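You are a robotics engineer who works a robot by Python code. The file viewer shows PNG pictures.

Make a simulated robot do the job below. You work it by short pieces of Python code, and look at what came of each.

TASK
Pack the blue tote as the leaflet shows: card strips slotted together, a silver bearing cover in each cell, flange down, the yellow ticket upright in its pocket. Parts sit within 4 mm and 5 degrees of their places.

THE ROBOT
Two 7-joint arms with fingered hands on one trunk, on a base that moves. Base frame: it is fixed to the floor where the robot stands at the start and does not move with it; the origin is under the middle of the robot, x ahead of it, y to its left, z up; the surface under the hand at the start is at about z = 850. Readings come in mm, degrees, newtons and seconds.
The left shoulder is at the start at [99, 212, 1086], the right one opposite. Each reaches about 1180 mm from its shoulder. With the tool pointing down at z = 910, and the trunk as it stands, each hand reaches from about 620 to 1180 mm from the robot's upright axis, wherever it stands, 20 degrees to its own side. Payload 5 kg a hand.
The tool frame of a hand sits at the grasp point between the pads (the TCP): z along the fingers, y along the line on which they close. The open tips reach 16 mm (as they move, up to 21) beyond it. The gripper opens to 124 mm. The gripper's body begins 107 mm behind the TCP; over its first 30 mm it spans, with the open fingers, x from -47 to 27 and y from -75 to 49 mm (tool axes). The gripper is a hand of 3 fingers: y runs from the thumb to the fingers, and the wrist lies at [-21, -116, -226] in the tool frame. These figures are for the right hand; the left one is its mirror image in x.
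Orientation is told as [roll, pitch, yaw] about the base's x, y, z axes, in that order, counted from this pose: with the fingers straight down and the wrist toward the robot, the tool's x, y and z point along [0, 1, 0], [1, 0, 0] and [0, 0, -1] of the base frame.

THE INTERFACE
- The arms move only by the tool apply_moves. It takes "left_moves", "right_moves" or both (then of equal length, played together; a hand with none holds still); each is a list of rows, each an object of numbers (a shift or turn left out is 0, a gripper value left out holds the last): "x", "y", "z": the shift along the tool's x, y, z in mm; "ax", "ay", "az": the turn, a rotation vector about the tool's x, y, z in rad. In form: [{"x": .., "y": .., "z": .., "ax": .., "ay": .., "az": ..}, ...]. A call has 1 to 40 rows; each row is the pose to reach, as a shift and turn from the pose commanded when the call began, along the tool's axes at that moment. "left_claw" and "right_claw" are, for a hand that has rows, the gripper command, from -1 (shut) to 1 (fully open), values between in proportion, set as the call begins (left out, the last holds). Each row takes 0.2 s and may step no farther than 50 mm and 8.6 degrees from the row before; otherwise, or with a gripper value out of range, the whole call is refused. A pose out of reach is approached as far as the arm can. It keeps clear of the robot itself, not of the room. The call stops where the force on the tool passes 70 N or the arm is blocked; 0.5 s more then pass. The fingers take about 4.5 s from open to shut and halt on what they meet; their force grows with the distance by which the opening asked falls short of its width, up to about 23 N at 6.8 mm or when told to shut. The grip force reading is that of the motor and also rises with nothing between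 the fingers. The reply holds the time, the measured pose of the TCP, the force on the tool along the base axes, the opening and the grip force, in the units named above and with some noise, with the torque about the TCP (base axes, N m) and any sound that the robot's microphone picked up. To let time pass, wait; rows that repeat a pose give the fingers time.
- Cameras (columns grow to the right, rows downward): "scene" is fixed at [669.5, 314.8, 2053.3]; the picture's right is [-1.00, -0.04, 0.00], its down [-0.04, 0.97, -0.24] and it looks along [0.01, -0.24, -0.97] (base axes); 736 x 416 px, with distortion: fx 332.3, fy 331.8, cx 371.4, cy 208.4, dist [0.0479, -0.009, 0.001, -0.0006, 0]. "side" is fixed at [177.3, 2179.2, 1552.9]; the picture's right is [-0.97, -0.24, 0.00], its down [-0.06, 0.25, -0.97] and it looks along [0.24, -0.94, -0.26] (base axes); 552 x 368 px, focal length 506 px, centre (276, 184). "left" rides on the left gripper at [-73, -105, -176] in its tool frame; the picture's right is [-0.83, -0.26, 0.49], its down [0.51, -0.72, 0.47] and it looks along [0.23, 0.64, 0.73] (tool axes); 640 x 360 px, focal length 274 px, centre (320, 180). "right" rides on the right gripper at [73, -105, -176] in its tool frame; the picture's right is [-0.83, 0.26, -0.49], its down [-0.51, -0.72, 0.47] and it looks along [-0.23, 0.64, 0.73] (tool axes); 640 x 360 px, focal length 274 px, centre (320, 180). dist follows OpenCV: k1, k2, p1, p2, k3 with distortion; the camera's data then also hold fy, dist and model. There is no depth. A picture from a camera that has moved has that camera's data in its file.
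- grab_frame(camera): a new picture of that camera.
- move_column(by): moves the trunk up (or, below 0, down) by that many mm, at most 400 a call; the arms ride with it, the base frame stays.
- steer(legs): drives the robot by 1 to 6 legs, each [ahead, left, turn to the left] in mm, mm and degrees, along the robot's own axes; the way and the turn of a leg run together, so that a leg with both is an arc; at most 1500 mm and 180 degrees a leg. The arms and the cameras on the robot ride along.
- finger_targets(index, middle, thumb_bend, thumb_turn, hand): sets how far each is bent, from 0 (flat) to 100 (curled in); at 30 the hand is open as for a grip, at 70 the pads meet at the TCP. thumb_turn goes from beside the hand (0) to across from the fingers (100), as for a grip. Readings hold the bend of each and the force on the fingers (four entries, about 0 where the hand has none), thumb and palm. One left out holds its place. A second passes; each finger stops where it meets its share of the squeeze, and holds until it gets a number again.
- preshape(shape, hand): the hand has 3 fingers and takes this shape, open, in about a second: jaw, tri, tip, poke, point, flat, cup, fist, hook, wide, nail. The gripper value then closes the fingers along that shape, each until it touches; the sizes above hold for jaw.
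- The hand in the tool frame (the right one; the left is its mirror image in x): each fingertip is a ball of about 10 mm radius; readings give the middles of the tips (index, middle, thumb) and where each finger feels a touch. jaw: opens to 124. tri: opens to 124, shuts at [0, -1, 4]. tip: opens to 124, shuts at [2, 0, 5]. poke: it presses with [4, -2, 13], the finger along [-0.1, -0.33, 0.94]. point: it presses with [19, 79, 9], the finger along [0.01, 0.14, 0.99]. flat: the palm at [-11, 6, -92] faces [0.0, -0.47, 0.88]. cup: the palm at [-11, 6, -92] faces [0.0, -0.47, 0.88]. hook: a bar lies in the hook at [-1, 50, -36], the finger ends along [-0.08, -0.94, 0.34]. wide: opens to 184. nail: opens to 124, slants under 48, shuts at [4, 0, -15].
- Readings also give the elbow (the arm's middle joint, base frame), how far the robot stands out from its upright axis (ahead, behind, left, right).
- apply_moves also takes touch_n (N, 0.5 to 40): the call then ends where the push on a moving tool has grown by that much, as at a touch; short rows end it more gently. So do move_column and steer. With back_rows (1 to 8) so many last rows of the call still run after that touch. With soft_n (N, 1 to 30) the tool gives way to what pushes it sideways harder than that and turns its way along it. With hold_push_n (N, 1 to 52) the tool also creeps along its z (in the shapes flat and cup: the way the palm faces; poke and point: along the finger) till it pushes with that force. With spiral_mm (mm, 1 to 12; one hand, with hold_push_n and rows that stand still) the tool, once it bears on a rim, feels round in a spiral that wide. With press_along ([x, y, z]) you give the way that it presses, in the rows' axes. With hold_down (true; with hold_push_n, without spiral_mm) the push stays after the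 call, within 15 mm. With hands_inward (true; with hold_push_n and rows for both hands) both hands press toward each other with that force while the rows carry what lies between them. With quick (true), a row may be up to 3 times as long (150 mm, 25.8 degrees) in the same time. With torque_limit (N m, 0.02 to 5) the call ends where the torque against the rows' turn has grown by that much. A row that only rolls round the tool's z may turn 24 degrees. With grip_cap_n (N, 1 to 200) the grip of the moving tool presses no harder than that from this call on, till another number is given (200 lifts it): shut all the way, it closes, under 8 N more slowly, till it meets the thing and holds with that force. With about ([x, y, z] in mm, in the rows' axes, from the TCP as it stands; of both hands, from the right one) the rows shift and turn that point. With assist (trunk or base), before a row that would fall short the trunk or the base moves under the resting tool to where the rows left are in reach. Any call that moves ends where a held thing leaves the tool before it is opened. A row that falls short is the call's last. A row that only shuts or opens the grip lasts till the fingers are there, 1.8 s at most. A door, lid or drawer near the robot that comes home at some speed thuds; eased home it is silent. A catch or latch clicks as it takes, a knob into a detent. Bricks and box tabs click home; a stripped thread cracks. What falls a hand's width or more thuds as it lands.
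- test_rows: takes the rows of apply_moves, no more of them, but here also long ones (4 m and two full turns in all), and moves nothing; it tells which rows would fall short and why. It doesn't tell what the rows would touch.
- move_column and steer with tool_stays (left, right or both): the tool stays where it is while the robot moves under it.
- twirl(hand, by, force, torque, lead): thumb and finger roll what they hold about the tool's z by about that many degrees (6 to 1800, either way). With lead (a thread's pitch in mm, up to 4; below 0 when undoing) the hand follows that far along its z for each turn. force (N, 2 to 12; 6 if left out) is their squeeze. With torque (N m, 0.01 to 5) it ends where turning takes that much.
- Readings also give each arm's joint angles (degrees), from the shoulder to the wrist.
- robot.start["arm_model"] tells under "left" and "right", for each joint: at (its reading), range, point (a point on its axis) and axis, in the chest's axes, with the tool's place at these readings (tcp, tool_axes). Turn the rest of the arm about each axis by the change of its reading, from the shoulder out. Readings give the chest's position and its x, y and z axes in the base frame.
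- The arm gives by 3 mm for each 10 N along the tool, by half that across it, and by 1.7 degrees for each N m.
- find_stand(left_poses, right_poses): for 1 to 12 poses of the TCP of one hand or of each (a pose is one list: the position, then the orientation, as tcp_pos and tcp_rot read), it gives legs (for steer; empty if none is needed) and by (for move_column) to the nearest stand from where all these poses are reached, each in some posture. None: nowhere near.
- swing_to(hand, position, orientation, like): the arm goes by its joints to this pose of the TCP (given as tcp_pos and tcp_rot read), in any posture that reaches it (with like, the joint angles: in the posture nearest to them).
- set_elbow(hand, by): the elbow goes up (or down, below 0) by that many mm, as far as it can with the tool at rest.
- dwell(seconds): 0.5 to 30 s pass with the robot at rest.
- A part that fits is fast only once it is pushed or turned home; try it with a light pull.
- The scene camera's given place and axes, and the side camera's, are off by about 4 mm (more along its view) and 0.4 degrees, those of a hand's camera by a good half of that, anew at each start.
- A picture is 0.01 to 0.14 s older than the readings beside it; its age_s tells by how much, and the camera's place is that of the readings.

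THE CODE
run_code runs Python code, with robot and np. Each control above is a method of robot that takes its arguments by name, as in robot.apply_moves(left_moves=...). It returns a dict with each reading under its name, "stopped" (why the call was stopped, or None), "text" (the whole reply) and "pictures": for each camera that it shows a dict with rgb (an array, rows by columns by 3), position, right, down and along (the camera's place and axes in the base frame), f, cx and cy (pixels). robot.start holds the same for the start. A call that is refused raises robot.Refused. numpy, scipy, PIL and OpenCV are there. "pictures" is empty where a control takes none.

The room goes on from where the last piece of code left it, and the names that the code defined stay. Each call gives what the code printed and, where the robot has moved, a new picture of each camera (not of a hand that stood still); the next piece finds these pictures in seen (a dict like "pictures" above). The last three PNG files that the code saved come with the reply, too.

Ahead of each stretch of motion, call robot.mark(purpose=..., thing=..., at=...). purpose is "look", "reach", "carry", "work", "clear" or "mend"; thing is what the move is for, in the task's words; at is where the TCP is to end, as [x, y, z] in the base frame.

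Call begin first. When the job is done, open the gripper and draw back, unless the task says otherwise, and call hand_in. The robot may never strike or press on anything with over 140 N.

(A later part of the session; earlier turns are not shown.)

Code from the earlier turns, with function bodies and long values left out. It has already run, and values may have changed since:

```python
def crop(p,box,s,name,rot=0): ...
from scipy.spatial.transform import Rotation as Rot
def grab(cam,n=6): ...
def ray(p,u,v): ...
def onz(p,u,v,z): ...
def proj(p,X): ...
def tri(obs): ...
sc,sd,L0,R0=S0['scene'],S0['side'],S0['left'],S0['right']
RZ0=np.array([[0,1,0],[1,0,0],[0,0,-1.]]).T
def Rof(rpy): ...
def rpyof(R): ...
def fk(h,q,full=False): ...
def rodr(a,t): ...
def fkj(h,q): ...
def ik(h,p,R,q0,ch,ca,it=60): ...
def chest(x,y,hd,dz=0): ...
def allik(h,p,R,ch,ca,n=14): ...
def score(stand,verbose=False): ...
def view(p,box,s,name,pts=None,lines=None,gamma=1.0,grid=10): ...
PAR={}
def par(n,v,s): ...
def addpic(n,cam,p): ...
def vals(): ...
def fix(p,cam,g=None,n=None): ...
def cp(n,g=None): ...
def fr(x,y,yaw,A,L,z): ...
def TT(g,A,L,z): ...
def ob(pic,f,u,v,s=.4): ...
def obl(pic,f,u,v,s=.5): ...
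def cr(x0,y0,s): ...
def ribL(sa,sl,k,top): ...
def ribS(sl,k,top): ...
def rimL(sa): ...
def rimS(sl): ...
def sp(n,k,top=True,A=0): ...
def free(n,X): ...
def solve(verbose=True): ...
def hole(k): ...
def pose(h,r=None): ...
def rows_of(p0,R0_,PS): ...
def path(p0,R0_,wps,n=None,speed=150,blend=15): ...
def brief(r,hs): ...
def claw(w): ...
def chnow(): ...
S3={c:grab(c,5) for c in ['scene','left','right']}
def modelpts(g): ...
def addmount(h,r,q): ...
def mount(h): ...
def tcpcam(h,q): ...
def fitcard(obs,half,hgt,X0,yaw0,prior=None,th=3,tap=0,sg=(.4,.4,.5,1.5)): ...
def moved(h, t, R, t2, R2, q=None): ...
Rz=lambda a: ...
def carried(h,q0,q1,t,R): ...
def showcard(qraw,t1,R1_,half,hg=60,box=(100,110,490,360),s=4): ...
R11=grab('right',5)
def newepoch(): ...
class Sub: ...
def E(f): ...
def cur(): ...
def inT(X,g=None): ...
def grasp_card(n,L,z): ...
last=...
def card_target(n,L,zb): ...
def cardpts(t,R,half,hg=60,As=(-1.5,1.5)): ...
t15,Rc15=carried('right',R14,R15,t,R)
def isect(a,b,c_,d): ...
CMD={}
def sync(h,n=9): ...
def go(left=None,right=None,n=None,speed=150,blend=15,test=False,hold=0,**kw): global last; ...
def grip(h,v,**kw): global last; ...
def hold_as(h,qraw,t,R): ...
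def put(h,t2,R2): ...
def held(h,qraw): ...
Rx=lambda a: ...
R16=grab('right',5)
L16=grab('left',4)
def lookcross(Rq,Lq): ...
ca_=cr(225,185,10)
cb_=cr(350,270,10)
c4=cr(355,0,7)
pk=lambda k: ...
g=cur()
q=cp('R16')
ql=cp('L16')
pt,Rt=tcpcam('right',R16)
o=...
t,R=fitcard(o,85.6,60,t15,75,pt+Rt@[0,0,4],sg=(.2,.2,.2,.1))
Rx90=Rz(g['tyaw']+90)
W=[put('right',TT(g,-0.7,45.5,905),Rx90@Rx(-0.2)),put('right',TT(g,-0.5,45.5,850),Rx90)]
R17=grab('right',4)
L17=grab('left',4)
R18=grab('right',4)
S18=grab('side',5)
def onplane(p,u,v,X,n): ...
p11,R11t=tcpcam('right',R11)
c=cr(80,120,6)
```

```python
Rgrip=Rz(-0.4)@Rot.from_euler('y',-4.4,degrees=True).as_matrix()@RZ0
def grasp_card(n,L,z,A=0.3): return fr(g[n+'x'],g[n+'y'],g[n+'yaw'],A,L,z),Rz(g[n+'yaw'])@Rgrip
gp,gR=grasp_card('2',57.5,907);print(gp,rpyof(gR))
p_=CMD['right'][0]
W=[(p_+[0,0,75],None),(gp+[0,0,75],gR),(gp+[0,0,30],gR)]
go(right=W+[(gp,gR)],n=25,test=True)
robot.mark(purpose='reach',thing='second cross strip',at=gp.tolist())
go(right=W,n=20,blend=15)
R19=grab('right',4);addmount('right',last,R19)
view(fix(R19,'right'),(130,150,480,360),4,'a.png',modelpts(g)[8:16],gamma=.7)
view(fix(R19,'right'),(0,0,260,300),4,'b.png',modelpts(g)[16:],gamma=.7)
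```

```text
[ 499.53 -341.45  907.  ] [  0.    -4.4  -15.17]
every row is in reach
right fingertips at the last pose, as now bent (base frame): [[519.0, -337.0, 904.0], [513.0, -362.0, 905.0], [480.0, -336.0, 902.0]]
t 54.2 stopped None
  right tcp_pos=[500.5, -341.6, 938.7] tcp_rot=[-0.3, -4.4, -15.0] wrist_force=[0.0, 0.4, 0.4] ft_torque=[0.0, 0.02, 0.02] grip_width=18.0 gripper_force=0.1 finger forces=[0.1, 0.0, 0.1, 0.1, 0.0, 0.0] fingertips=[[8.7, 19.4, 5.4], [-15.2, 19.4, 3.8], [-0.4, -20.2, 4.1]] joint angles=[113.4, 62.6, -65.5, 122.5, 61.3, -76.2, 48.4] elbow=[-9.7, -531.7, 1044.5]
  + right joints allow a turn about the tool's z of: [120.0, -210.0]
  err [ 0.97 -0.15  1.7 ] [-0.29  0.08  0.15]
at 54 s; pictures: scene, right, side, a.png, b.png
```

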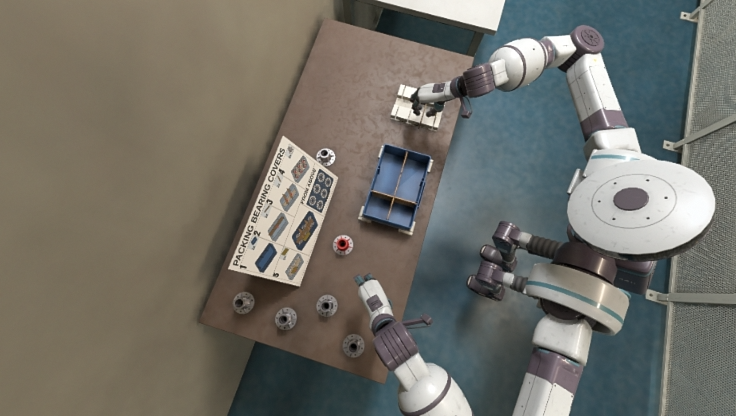

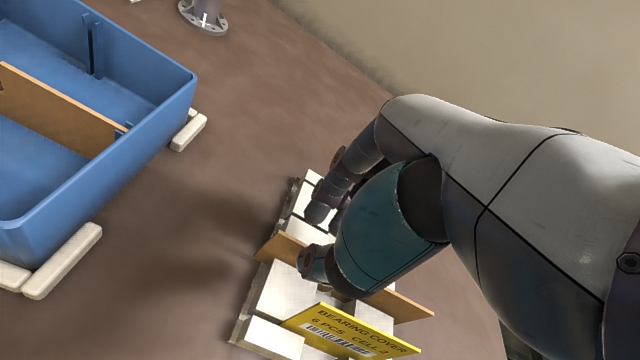

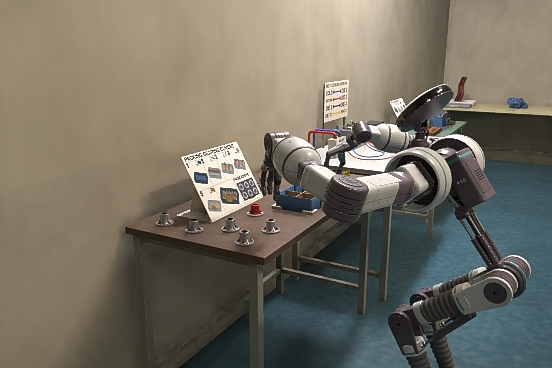

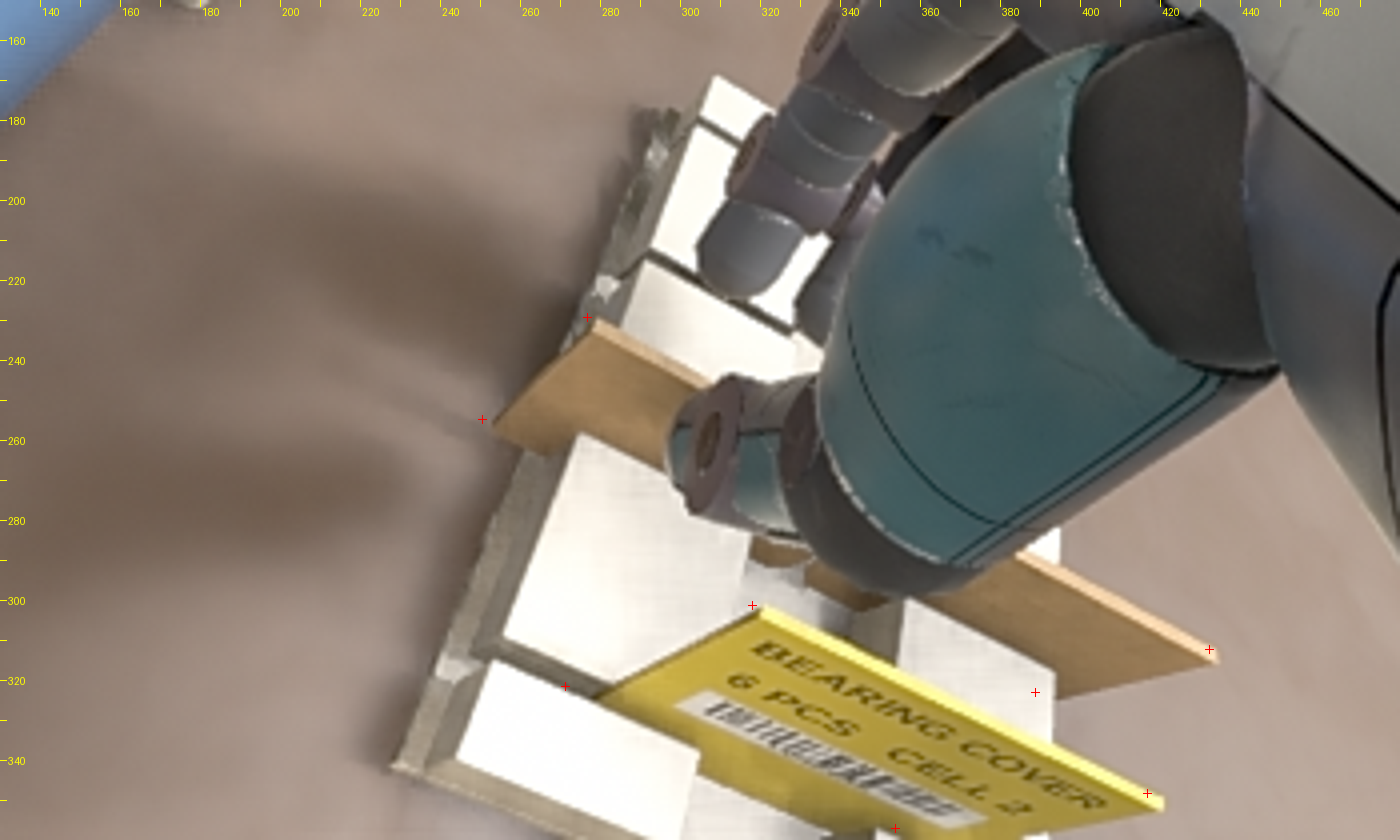

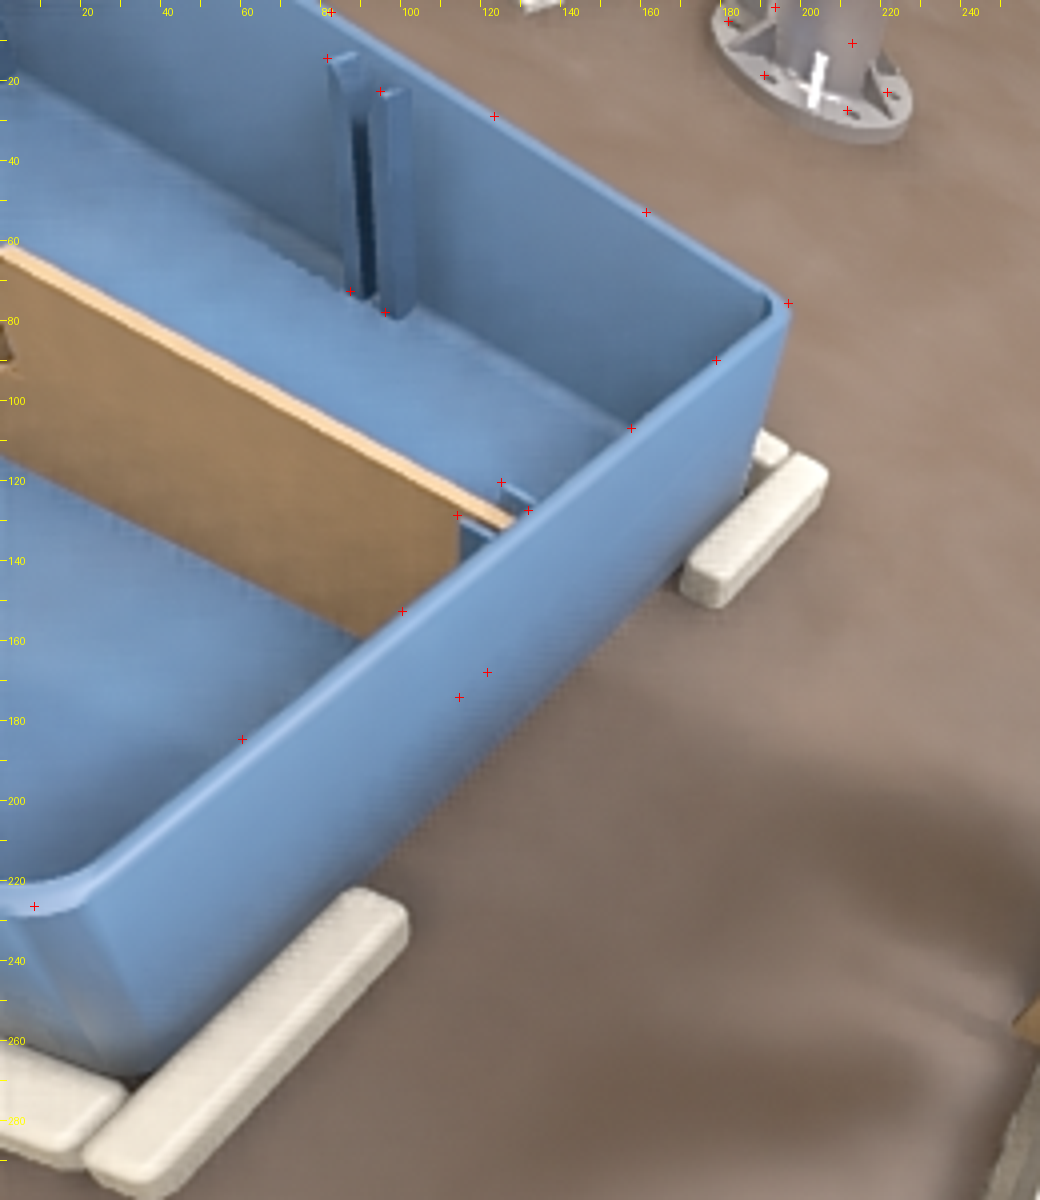

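```python
addpic('R19','right',R19);c5=cr(130,150,4)
for f,uv in [(sp('2',1),(595,322)),(sp('2',1,0,-1.5),(492,424)),(sp('2',-1),(1218,657)),(sp('k',1),(761,610)),(sp('k',-1),(1164,804))]: ob('R19',f,*c5(*uv))
for k,uv in [(1,(733,23)),(2,(770,78)),(3,(852,114)),(4,(893,96))]: ob('R19',hole(k),uv[0]/4,uv[1]/4)
gp,gR=grasp_card('2',56.5,906.5)
go(right=[(gp,gR)],n=5,touch_n=3)
if last['stopped'] is None: grip('right',-1,grip_cap_n=14)
R20=grab('right',3);addmount('right',last,R20)
for k in PAR:
    if '_' in k: PAR[k][2]=.6 if int(k[-1])<3 else .07
solve();g=cur()
view(fix(R20,'right'),(130,150,480,360),4,'a.png',modelpts(g)[8:16],gamma=.7)
```

```text
t 55.9 stopped None
  right tcp_pos=[499.2, -340.1, 906.4] tcp_rot=[-0.3, -4.4, -14.9] wrist_force=[0.1, 0.0, -0.2] ft_torque=[-0.02, -0.01, 0.03] grip_width=18.0 gripper_force=0.1 finger forces=[0.1, 0.0, 0.0, 0.0, 0.0, 0.0] fingertips=[[8.7, 19.4, 5.4], [-15.2, 19.4, 3.8], [-0.4, -20.2, 4.1]] joint angles=[111.4, 63.3, -67.4, 123.1, 58.6, -73.5, 49.4] elbow=[-15.9, -532.9, 1035.6]
  + right joints allow a turn about the tool's z of: [120.0, -210.0]
  err [-0.07  2.32 -0.1 ] [-0.29  0.08  0.25]
t 57.7 stopped None
  right tcp_pos=[499.7, -340.8, 907.8] tcp_rot=[-0.2, -4.4, -15.0] wrist_force=[1.2, -0.3, 0.1] ft_torque=[0.05, -0.02, -0.04] grip_width=0.0 gripper_force=14.0 finger forces=[11.5, 2.3, 0.0, 0.0, 13.2, 0.0] fingertips=[[7.8, 7.8, 5.3], [-15.4, 8.5, 4.3], [-0.2, -9.4, 3.2]] joint angles=[111.4, 63.3, -67.4, 123.0, 58.6, -73.5, 49.5] elbow=[-15.9, -532.9, 1035.6]
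  + left_mean force: [-0.18, 0.01, -0.05]
  + right_mean force: [0.22, 0.17, 0.31]
  + right_touch: [[8.1, 0.9, 5.1], [-15.5, 1.3, 3.8], [-0.5, -2.5, 4.1]]
  + right joints allow a turn about the tool's z of: [120.0, -210.0]
left0 0.98±0.94; left1 -0.50±0.91; left2 -1.37±1.04; left3 0.05±0.08; left4 0.15±0.09; left5 0.13±0.09; right0 -0.39±0.77; right1 1.21±0.76; right2 1.64±0.89; right3 -0.03±0.08; right4 0.18±0.07; right5 0.03±0.07; scene0 0.30±4.42; scene1 -1.23±4.47; scene2 1.25±4.85; scene3 -0.04±0.20; scene4 -0.01±0.22; scene5 -0.03±0.33; side0 0.00±5.00; side1 0.00±5.00; side2 -0.00±5.00; side3 -0.00±0.40; side4 0.00±0.40; side5 -0.00±0.40; tx 588.95±0.54; ty -62.90±0.52; tyaw -14.82±0.09; hw 88.20±0.16; hl 138.07±0.23; zr 919.29±1.14; zf 853.74±1.17; zt 915.34±1.14; rd 8.70±0.10; rt 5.45±0.06; rb 4.22±0.10; cs 45.73±0.11; pA 96.61±0.22; pL 48.51±0.22; pz 889.04±1.19; lx 580.99±0.67; ly -423.13±0.66; lyaw -14.86±0.12; lh 135.36±0.31; sz 916.37±1.18; sb 856.43±1.24; 1x 532.76±0.63; 1y -410.06±0.63; 1yaw -14.86±0.13; 2x 484.21±0.62; 2y -397.16±0.63; 2yaw -14.97±0.16; ch 85.17±0.20; kx 439.90±0.65; ky -385.36±0.71; kyaw -14.86±0.24; kh 45.09±0.27; kz 935.91±1.35; ft#0 863.38±0.81; ft#1 -180.98±0.69; ft#2 897.25±1.26; fang 40.70±0.33; hr 28.95±0.13; hz 856.74±1.25; tx.1 590.65±0.57; ty.1 -62.04±0.59; tyaw.1 -14.86±0.11; tx.2 589.52±0.71; ty.2 -62.24±0.77; tyaw.2 -14.75±0.16
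rms 0.7103461577775505 [(119, 'R6', array([-3.5, -0.7])), (152, 'R11', array([-2.2])), (182, 'R14', array([-2.2])), (196, 'R16', array([-2.2, -0.4])), (209, 'L16', array([2.])), (214, 'R19', array([-2.6,  2.3]))]
at 58 s; pictures: scene, right, side, a.png
```

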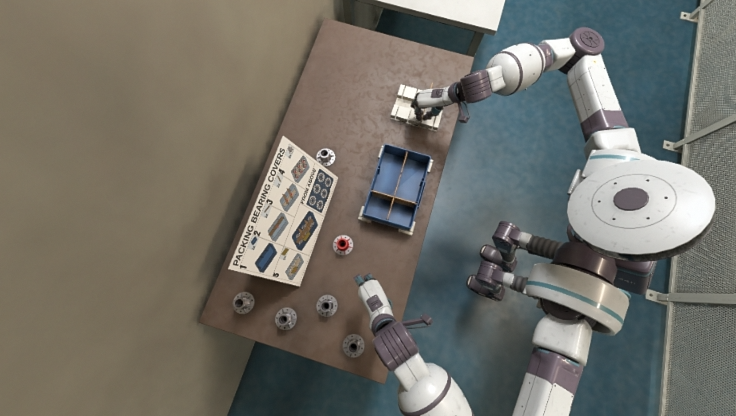

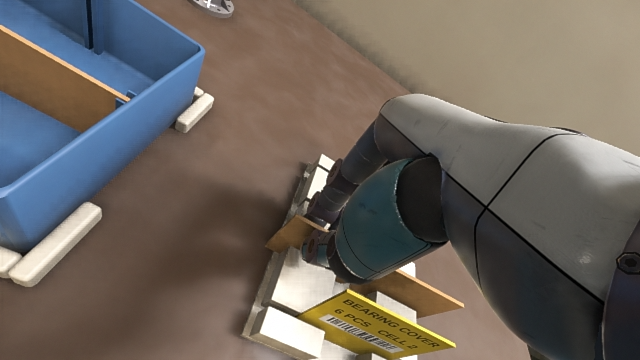

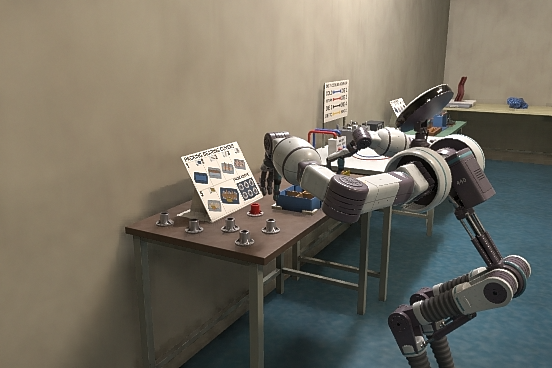

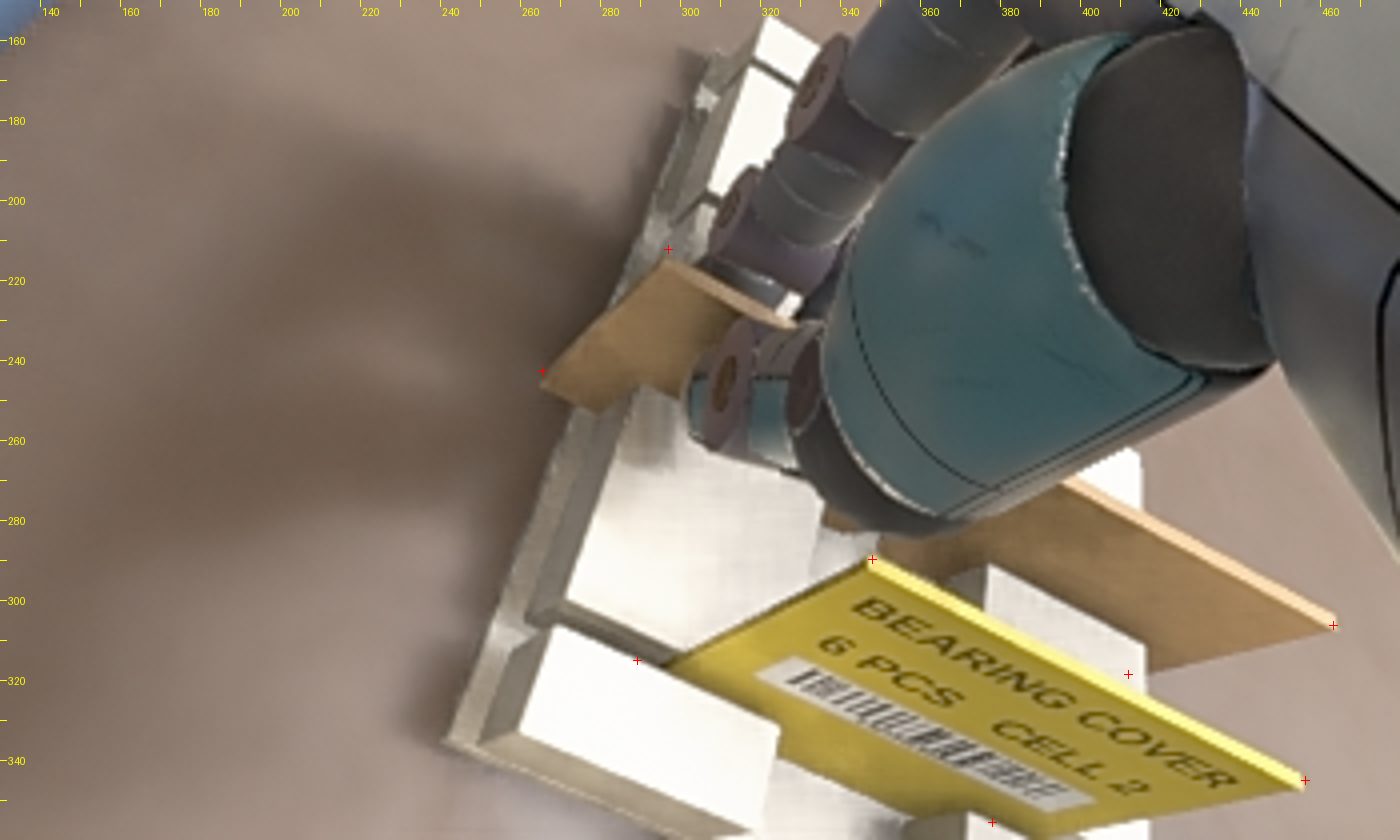

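```python
hold_as('right',R20,fr(g['2x'],g['2y'],g['2yaw'],-.7,0,g['sb']),Rz(g['2yaw']+.6))
Rx90=Rz(g['tyaw']+90)
def segd(P,a,b):
    s=np.clip((P-a)@(b-a)/((b-a)@(b-a)),0,1);return np.linalg.norm(P-a-s*(b-a)),s
def forearm(h,q):
    ch,ca=chnow();P_,R_,J,pts=fkj(h,q);w=ch+ca@pts[5];ax=ca@J[3:,4]/300
    if (ch+ca@pts[3]-w)@ax<0: ax=-ax
    return w,w+ax*430,ch+ca@pts[3]
fin=put('right',TT(g,0,-45.7,854),Rx90)
qf=ik('right',*fin,[110.1,28.2,-65.8,103.1,103.4,-74.4,-29.0],*chnow(),8)[0];w_,e_,el=forearm('right',qf);print(qf,w_,e_,el,[segd(sp('k',k)(g),w_,e_) for k in(1,0,-1)])
w_,e_,el=forearm('right',[110.1,28.2,-65.8,103.1,103.4,-74.4,-29.0]);print('before',[segd(sp('k',k)(g),w_,e_) for k in(1,0,-1)])
p_=CMD['right'][0]
W=[(p_+[0,0,110],None),put('right',TT(g,1.5,-45.7,970),Rx90@Rx(-2.5)),put('right',TT(g,1.5,-45.7,929),Rx90@Rx(-2.5))]
robot.mark(purpose='carry',thing='second cross strip',at=fin[0].tolist())
go(right=W,n=22,blend=14)
R21=grab('right',5);L21=grab('left',4);addmount('right',last,R21)
t,R=held('right',R21);mp=modelpts(g)[16:]+cardpts(t,R,85.5);q=fix(R21,'right')
view(q,(200,140,340,300),9,'a.png',mp,gamma=.7)
view(q,(350,270,490,350),10,'b.png',mp,gamma=.7)
view(fix(L21,'left',None,'L16'),(355,0,555,85),7,'c.png',mp,gamma=.6)
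```

```text
[108.19  38.9  -62.72 109.38 104.12 -74.27 -33.57] [ 507.49 -224.06 1120.63] [ 198.13 -487.33  979.57] [ 165.44 -468.47  980.82] [(np.float64(145.58951557831378), np.float64(0.4022513874152276)), (np.float64(146.46696761645947), np.float64(0.4836458761973336)), (np.float64(152.72499540207244), np.float64(0.5650403649794398))]
before [(np.float64(116.50888290627573), np.float64(0.6128047859154597)), (np.float64(120.30457698487525), np.float64(0.6984727411152563)), (np.float64(129.32177991627137), np.float64(0.7841406963150528))]
t 62.5 stopped None
  right tcp_pos=[520.9, -89.2, 978.3] tcp_rot=[-2.8, -4.4, 74.6] wrist_force=[-0.1, 0.5, -0.4] ft_torque=[0.03, 0.0, -0.02] grip_width=0.0 gripper_force=14.2 finger forces=[9.7, 3.7, 0.0, 0.1, 13.3, 0.1] fingertips=[[8.9, 7.8, 5.6], [-15.4, 8.5, 4.3], [-0.3, -9.6, 3.8]] joint angles=[113.6, 38.7, -60.5, 110.1, 106.6, -76.2, -30.6] elbow=[175.2, -469.4, 1019.3]
  + right_touch: [[8.8, 0.2, 5.2], [-16.1, 1.8, 4.2], [0.9, -1.8, 4.5]]
  + right joints allow a turn about the tool's z of: [200.0, -150.0]
  err [-1.05  1.39  1.29] [-0.03 -0.13 -0.24]
at 62 s; pictures: scene, right, side, a.png, b.png, c.png
```

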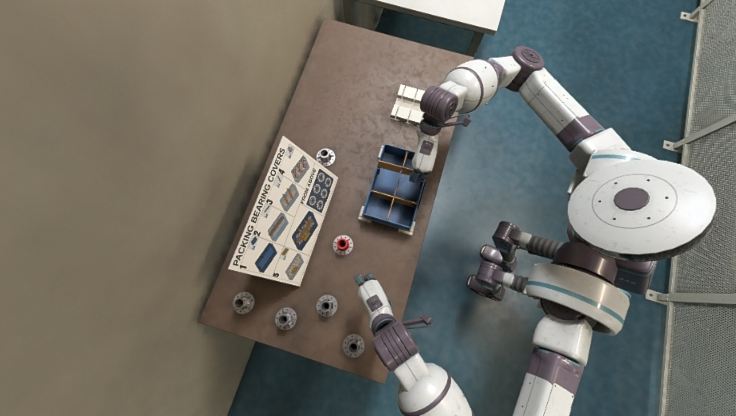

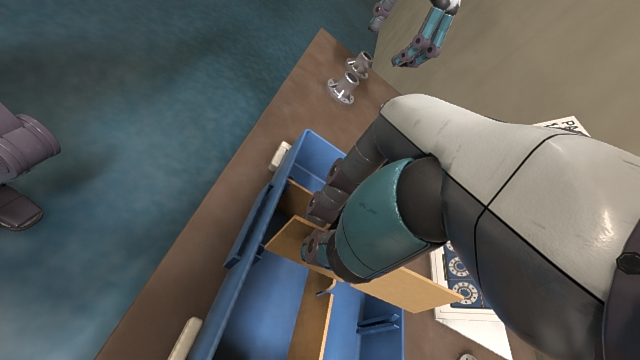

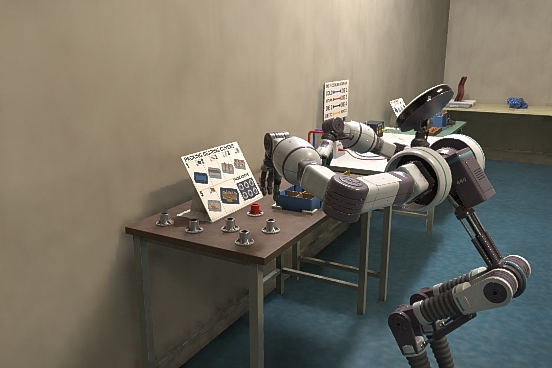

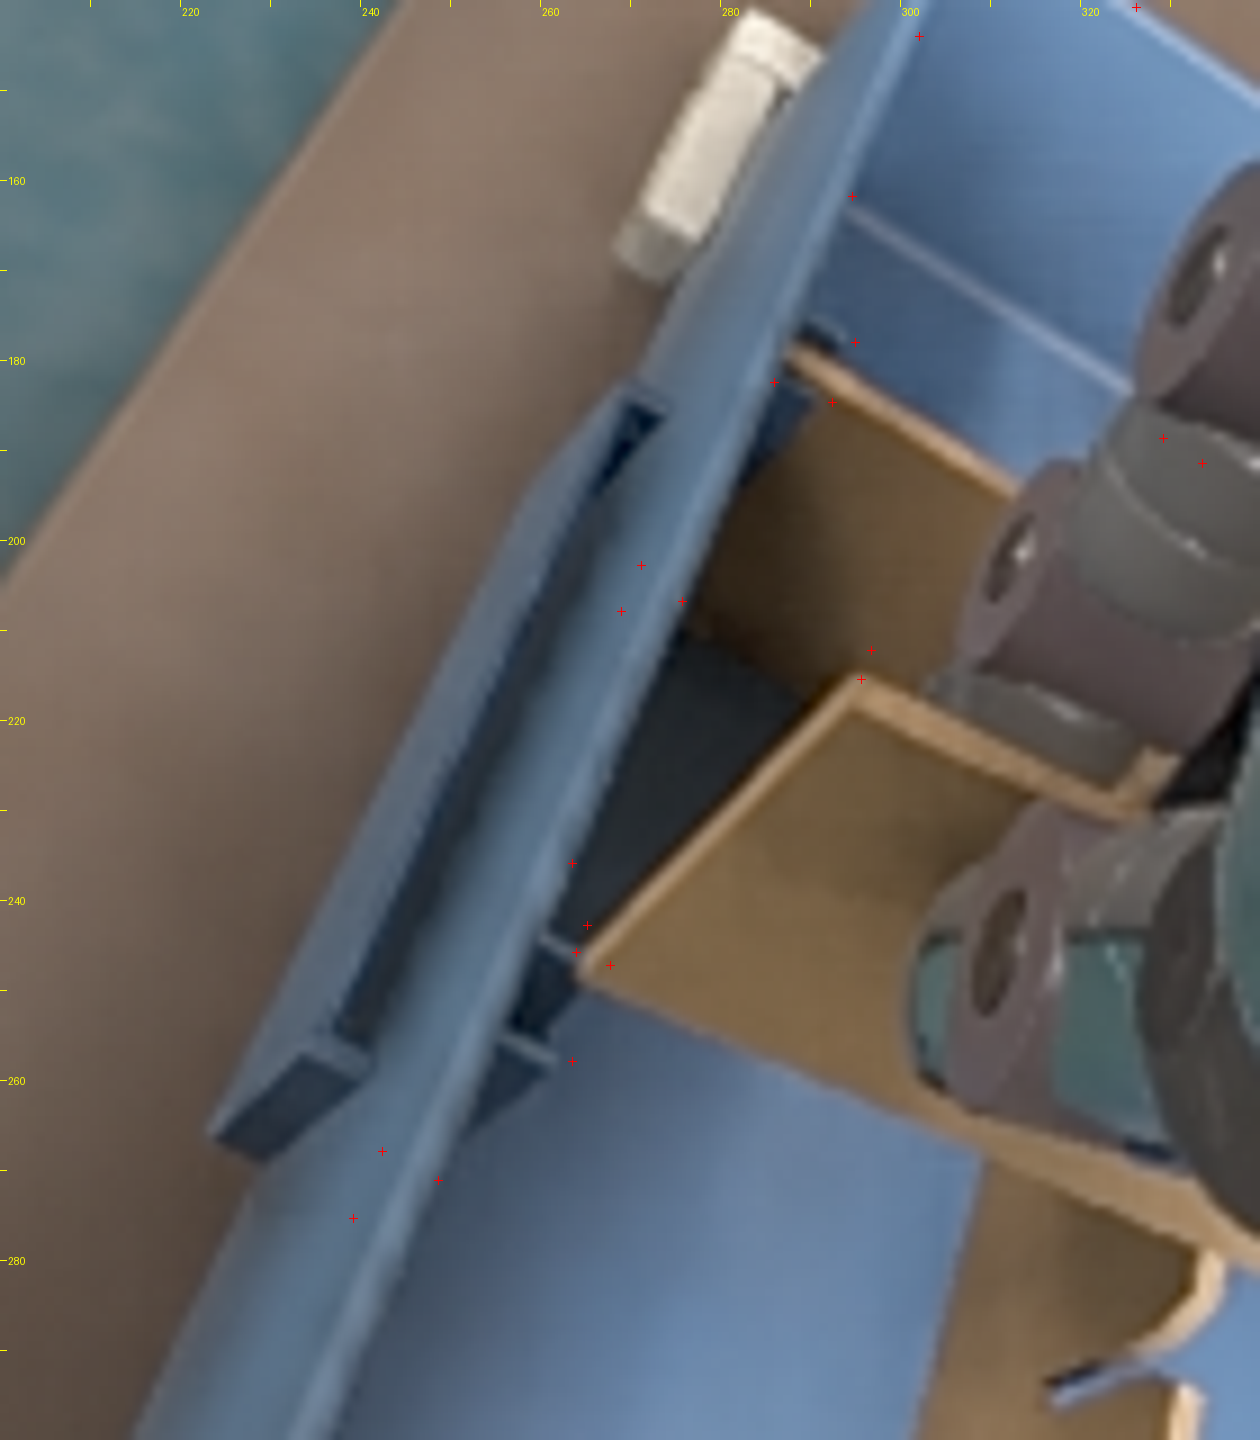

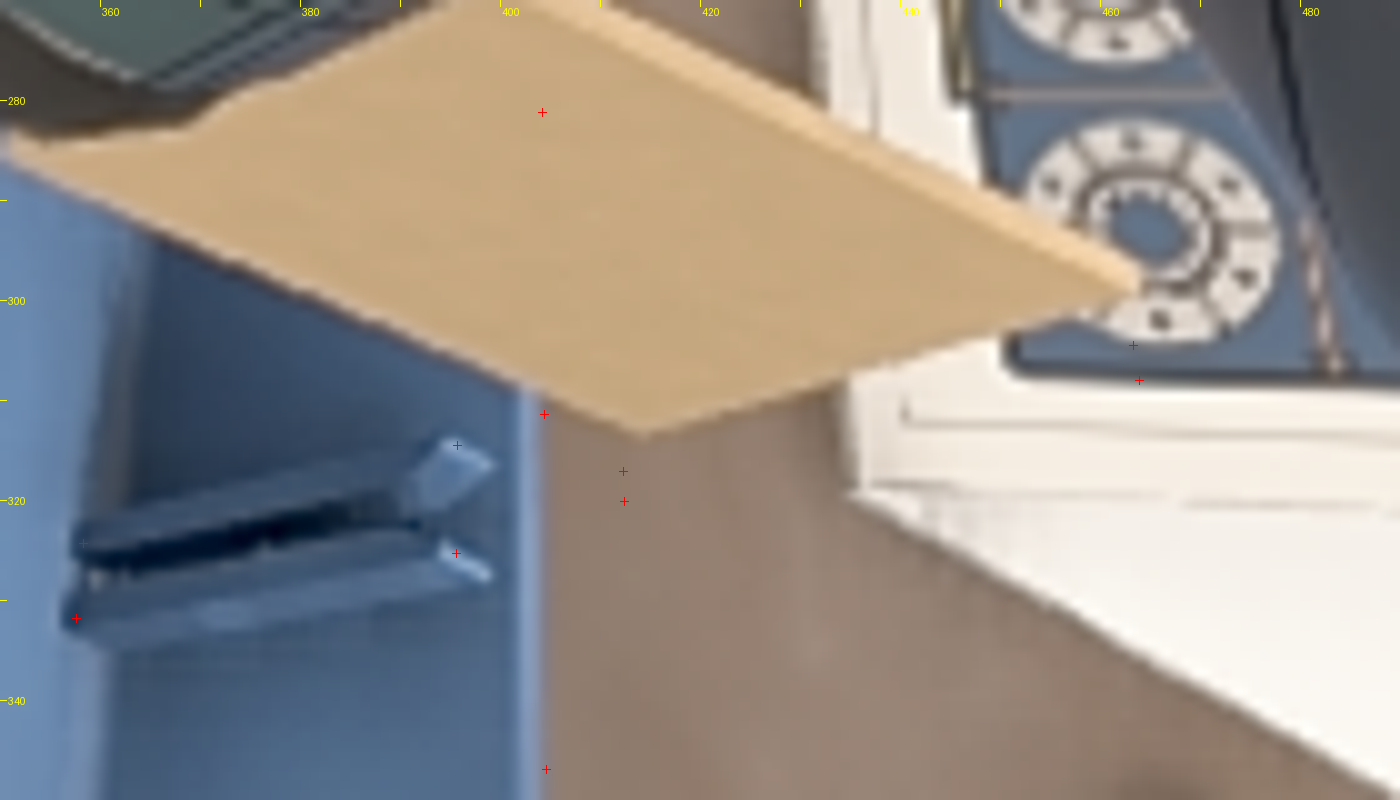

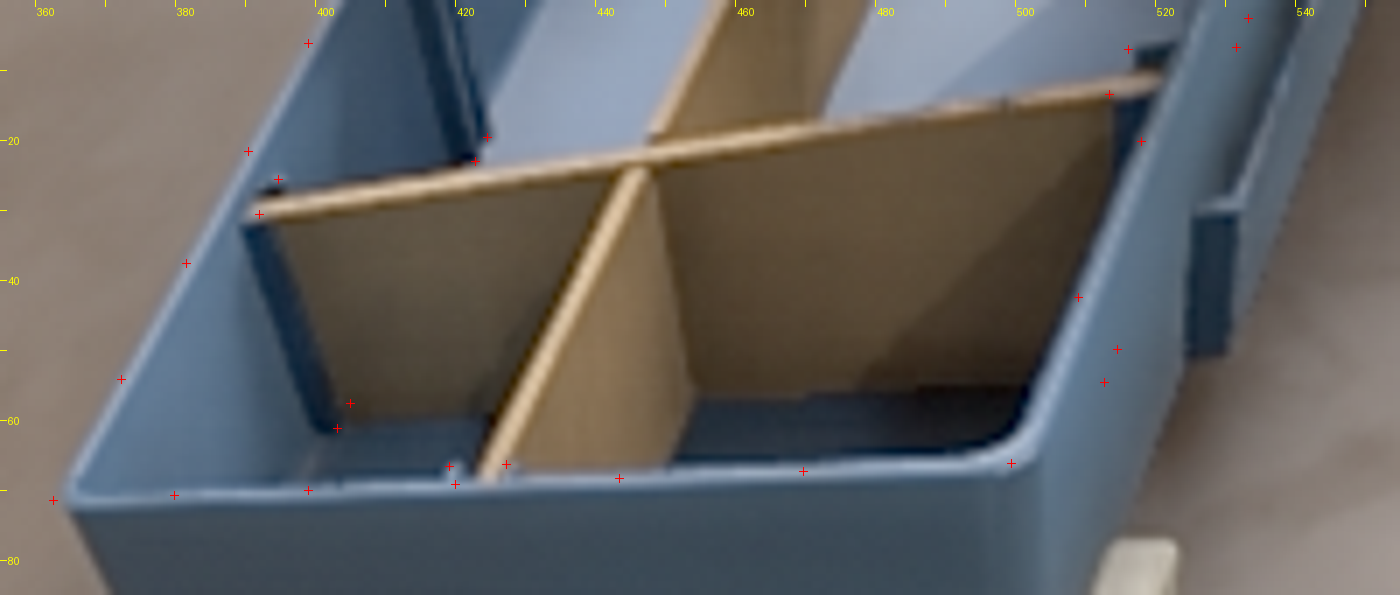

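```python
newepoch();addpic('R21','right',R21);addpic('L21','left',L21)
ca_=cr(200,140,9);cb_=cr(350,270,10)
for f,uv in [(ribL(-1,-1,-1,1),ca_(555,1060)),(ribL(-1,1,-1,1),ca_(816,398)),(ribL(-1,1,1,1),ca_(842,338)),(pk(1),ca_(626,386)),(pk(-1),ca_(316,1038)),(ribL(1,-1,1,1),cb_(446,440)),(ribL(1,-1,-1,1),cb_(443,548)),(ribL(1,-1,1,0),cb_(73,538)),(ribL(1,-1,-1,0),cb_(64,613))]: ob('R21',E(f),*uv)
for f,uv in [(rimL(-1),ca_(903,36)),(rimL(-1),ca_(665,601)),(rimL(-1),ca_(420,1180)),(rimL(-1),ca_(325,1400)),(rimL(1),cb_(528,420)),(rimL(1),cb_(530,770)),(rimS(1),ca_(1190,54))]: obl('R21',E(f),*uv)
for f,uv in [(pk(1),c4(1238,203))]: ob('L21',E(f),*uv)
for f,uv in [(rimL(1),c4(103,430)),(rimL(1),c4(219,222)),(rimL(-1),c4(1037,400)),(rimL(-1),c4(1186,45)),(rimS(1),c4(200,496)),(rimS(1),c4(900,465))]: obl('L21',E(f),*uv)
for f,uv in [(ribL(1,-1,1,1),(332,59)),(ribL(1,-1,-1,1),(384,93)),(ribL(1,-1,1,0),(353,296)),(ribL(1,-1,-1,0),(390,317)),(ribS(-1,1,1),(503,485)),(ribS(-1,-1,1),(461,518))]: ob('R19',E(f),uv[0]/4,uv[1]/4,.5)
for f,uv in [(rimL(1),(494,114)),(rimL(1),(646,211)),(rimS(-1),(716,364)),(rimS(-1),(242,748))]: obl('R19',E(f),uv[0]/4,uv[1]/4,.6)
solve();g=cur()
q=cp('R21');pt,Rt=tcpcam('right',R21);print('pic corr',q['position']-fix(R21,'right')['position'])
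o=[(q,(-1,1,1),ca_(850,700)),(q,(1,1,1),ca_(855,673)),(q,(-1,1,0),ca_(576,980)),(q,(-1,-1,1),cb_(1143,296)),(q,(1,-1,1),cb_(1138,265)),(q,(-1,-1,0),cb_(644,436))]
t,R=fitcard(o,85.45,60,t,75,pt+Rt@[0,-.7,4],sg=(.15,.15,.15,.1));hold_as('right',R21,t,R)
for k in (1,-1): print(k,inT(t+R@[0,k*85.45,0]),inT(t+R@[0,k*85.45,60]))
print('cam-cmd',pt-CMD['right'][0],np.degrees(Rot.from_matrix(Rt@CMD['right'][1].T).as_rotvec()))
print('slot',inT(onz(q,*ca_(1212,1290),g['zf']+60)),inT(onz(q,*ca_(1188,1388),g['zf']+60)))
```

```text
left0 1.45±0.92; left1 -0.60±0.89; left2 -1.61±1.02; left3 0.03±0.08; left4 0.11±0.08; left5 0.14±0.09; right0 -0.17±0.74; right1 1.58±0.69; right2 1.80±0.85; right3 -0.01±0.07; right4 0.18±0.07; right5 0.03±0.06; scene0 0.33±4.42; scene1 -1.27±4.48; scene2 1.25±4.85; scene3 -0.04±0.20; scene4 -0.01±0.22; scene5 -0.03±0.33; side0 0.00±5.00; side1 0.00±5.00; side2 0.00±5.00; side3 0.00±0.40; side4 -0.00±0.40; side5 -0.00±0.40; tx 588.75±0.45; ty -63.22±0.44; tyaw -14.81±0.09; hw 88.18±0.15; hl 137.99±0.21; zr 919.10±1.14; zf 853.51±1.16; zt 915.18±1.14; rd 8.67±0.09; rt 5.44±0.06; rb 4.24±0.09; cs 45.73±0.10; pA 96.68±0.19; pL 48.43±0.19; pz 888.88±1.17; lx 580.85±0.55; ly -423.46±0.57; lyaw -14.86±0.12; lh 135.39±0.30; sz 916.10±1.17; sb 856.17±1.23; 1x 532.60±0.51; 1y -410.40±0.53; 1yaw -14.86±0.12; 2x 484.05±0.49; 2y -397.50±0.52; 2yaw -14.95±0.15; ch 85.18±0.19; kx 439.72±0.51; ky -385.70±0.62; kyaw -14.83±0.24; kh 45.06±0.26; kz 935.66±1.34; ft#0 863.27±0.76; ft#1 -181.23±0.62; ft#2 897.06±1.24; fang 40.70±0.33; hr 28.96±0.13; hz 856.51±1.22; tx.1 590.67±0.53; ty.1 -62.19±0.57; tyaw.1 -14.86±0.10; tx.2 589.66±0.68; ty.2 -62.31±0.72; tyaw.2 -14.75±0.15; tx.3 588.60±0.50; ty.3 -62.06±0.45; tyaw.3 -14.66±0.11
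rms 0.7004221345455446 [(119, 'R6', array([-3.5, -0.8])), (152, 'R11', array([-2.3])), (182, 'R14', array([-2.2])), (196, 'R16', array([-2.1, -0.4])), (214, 'R19', array([-2.8,  2.2])), (241, 'L21', array([2.2]))]
pic corr [0.28 0.03 0.23]
card [ 580.27 -103.6   929.17   -3.87    0.44   77.6     0.02    0.01   -0.08
   -0.  ] 
 ± [0.47 0.28 0.51 0.18 0.25 0.14 0.15 0.15 0.13 0.09] 
 res [-0.7   0.52  0.59 -0.28  0.27 -0.37  0.23  0.14 -0.22 -0.58 -0.14  0.46
  0.12  0.04 -0.55 -0.02  0.63]
1 [-82.73 -45.7  923.4 ] [-86.8  -45.4  983.26]
-1 [ 87.64 -38.89 934.93] [ 83.57 -38.59 994.8 ]
cam-cmd [-1.65  1.56 -0.26] [ 0.02 -0.18 -0.27]
slot [  0.15 -39.94 913.51] [ -0.67 -51.28 913.51]
at 62 s; pictures: none, as the robot has not moved
```

```python
Rx90=Rz(g['tyaw']+90)
def off(w,e,yaw=0): return w[0]-np.array(e),Rz(-yaw)@w[1]
e=[-1.2,1.4,0]
W=[off(put('right',TT(g,1.8,-45.7,921),Rx90@Rx(-3.6)),e,-.15),off(put('right',TT(g,-0.4,-45.7,917),Rx90@Rx(-3.4)),e,-.15)]
go(right=W,n=6,blend=1,touch_n=3)
R22=grab('right',5);addmount('right',last,R22)
def lookc2(Rq):
    t,R=held('right',Rq);mp=modelpts(g)[16:]+cardpts(t,R,85.45);q=fix(Rq,'right',None,'R21')
    for k in (1,-1): print(k,inT(t+R@[0,k*85.45,0]),inT(t+R@[0,k*85.45,60]))
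    view(q,(220,190,340,300),10,'a.png',mp,gamma=.7)
    view(q,(350,270,490,350),10,'b.png',mp,gamma=.7)
    pt,Rt=tcpcam('right',Rq);print('cam-cmd',pt-CMD['right'][0],np.degrees(Rot.from_matrix(Rt@CMD['right'][1].T).as_rotvec()))
lookc2(R22)
```

```text
t 64.0 stopped None
  right tcp_pos=[517.1, -89.5, 965.2] tcp_rot=[-2.5, -5.0, 72.2] wrist_force=[-0.9, -0.5, 0.2] ft_torque=[0.01, -0.02, -0.02] grip_width=0.0 gripper_force=13.5 finger forces=[9.7, 3.7, 0.1, 0.0, 13.4, 0.1] fingertips=[[8.9, 7.8, 5.6], [-15.4, 8.5, 4.3], [-0.3, -9.6, 3.8]] joint angles=[112.4, 39.7, -60.7, 111.6, 105.0, -74.5, -28.5] elbow=[166.3, -473.3, 1011.6]
  + right_touch: [[8.1, -0.7, 4.8], [-16.1, 2.2, 3.8], [0.5, -1.8, 3.9]]
  + right joints allow a turn about the tool's z of: [200.0, -150.0]
  err [-1.68  1.6   0.1 ] [ 0.07 -0.2  -0.23]
1 [-84.92 -46.27 912.01] [-88.76 -46.25 971.89]
-1 [ 85.63 -46.44 922.95] [ 81.79 -46.42 982.83]
cam-cmd [-0.84  0.71  0.19] [-0.08 -0.26 -0.21]
at 64 s; pictures: scene, right, side, a.png, b.png
```

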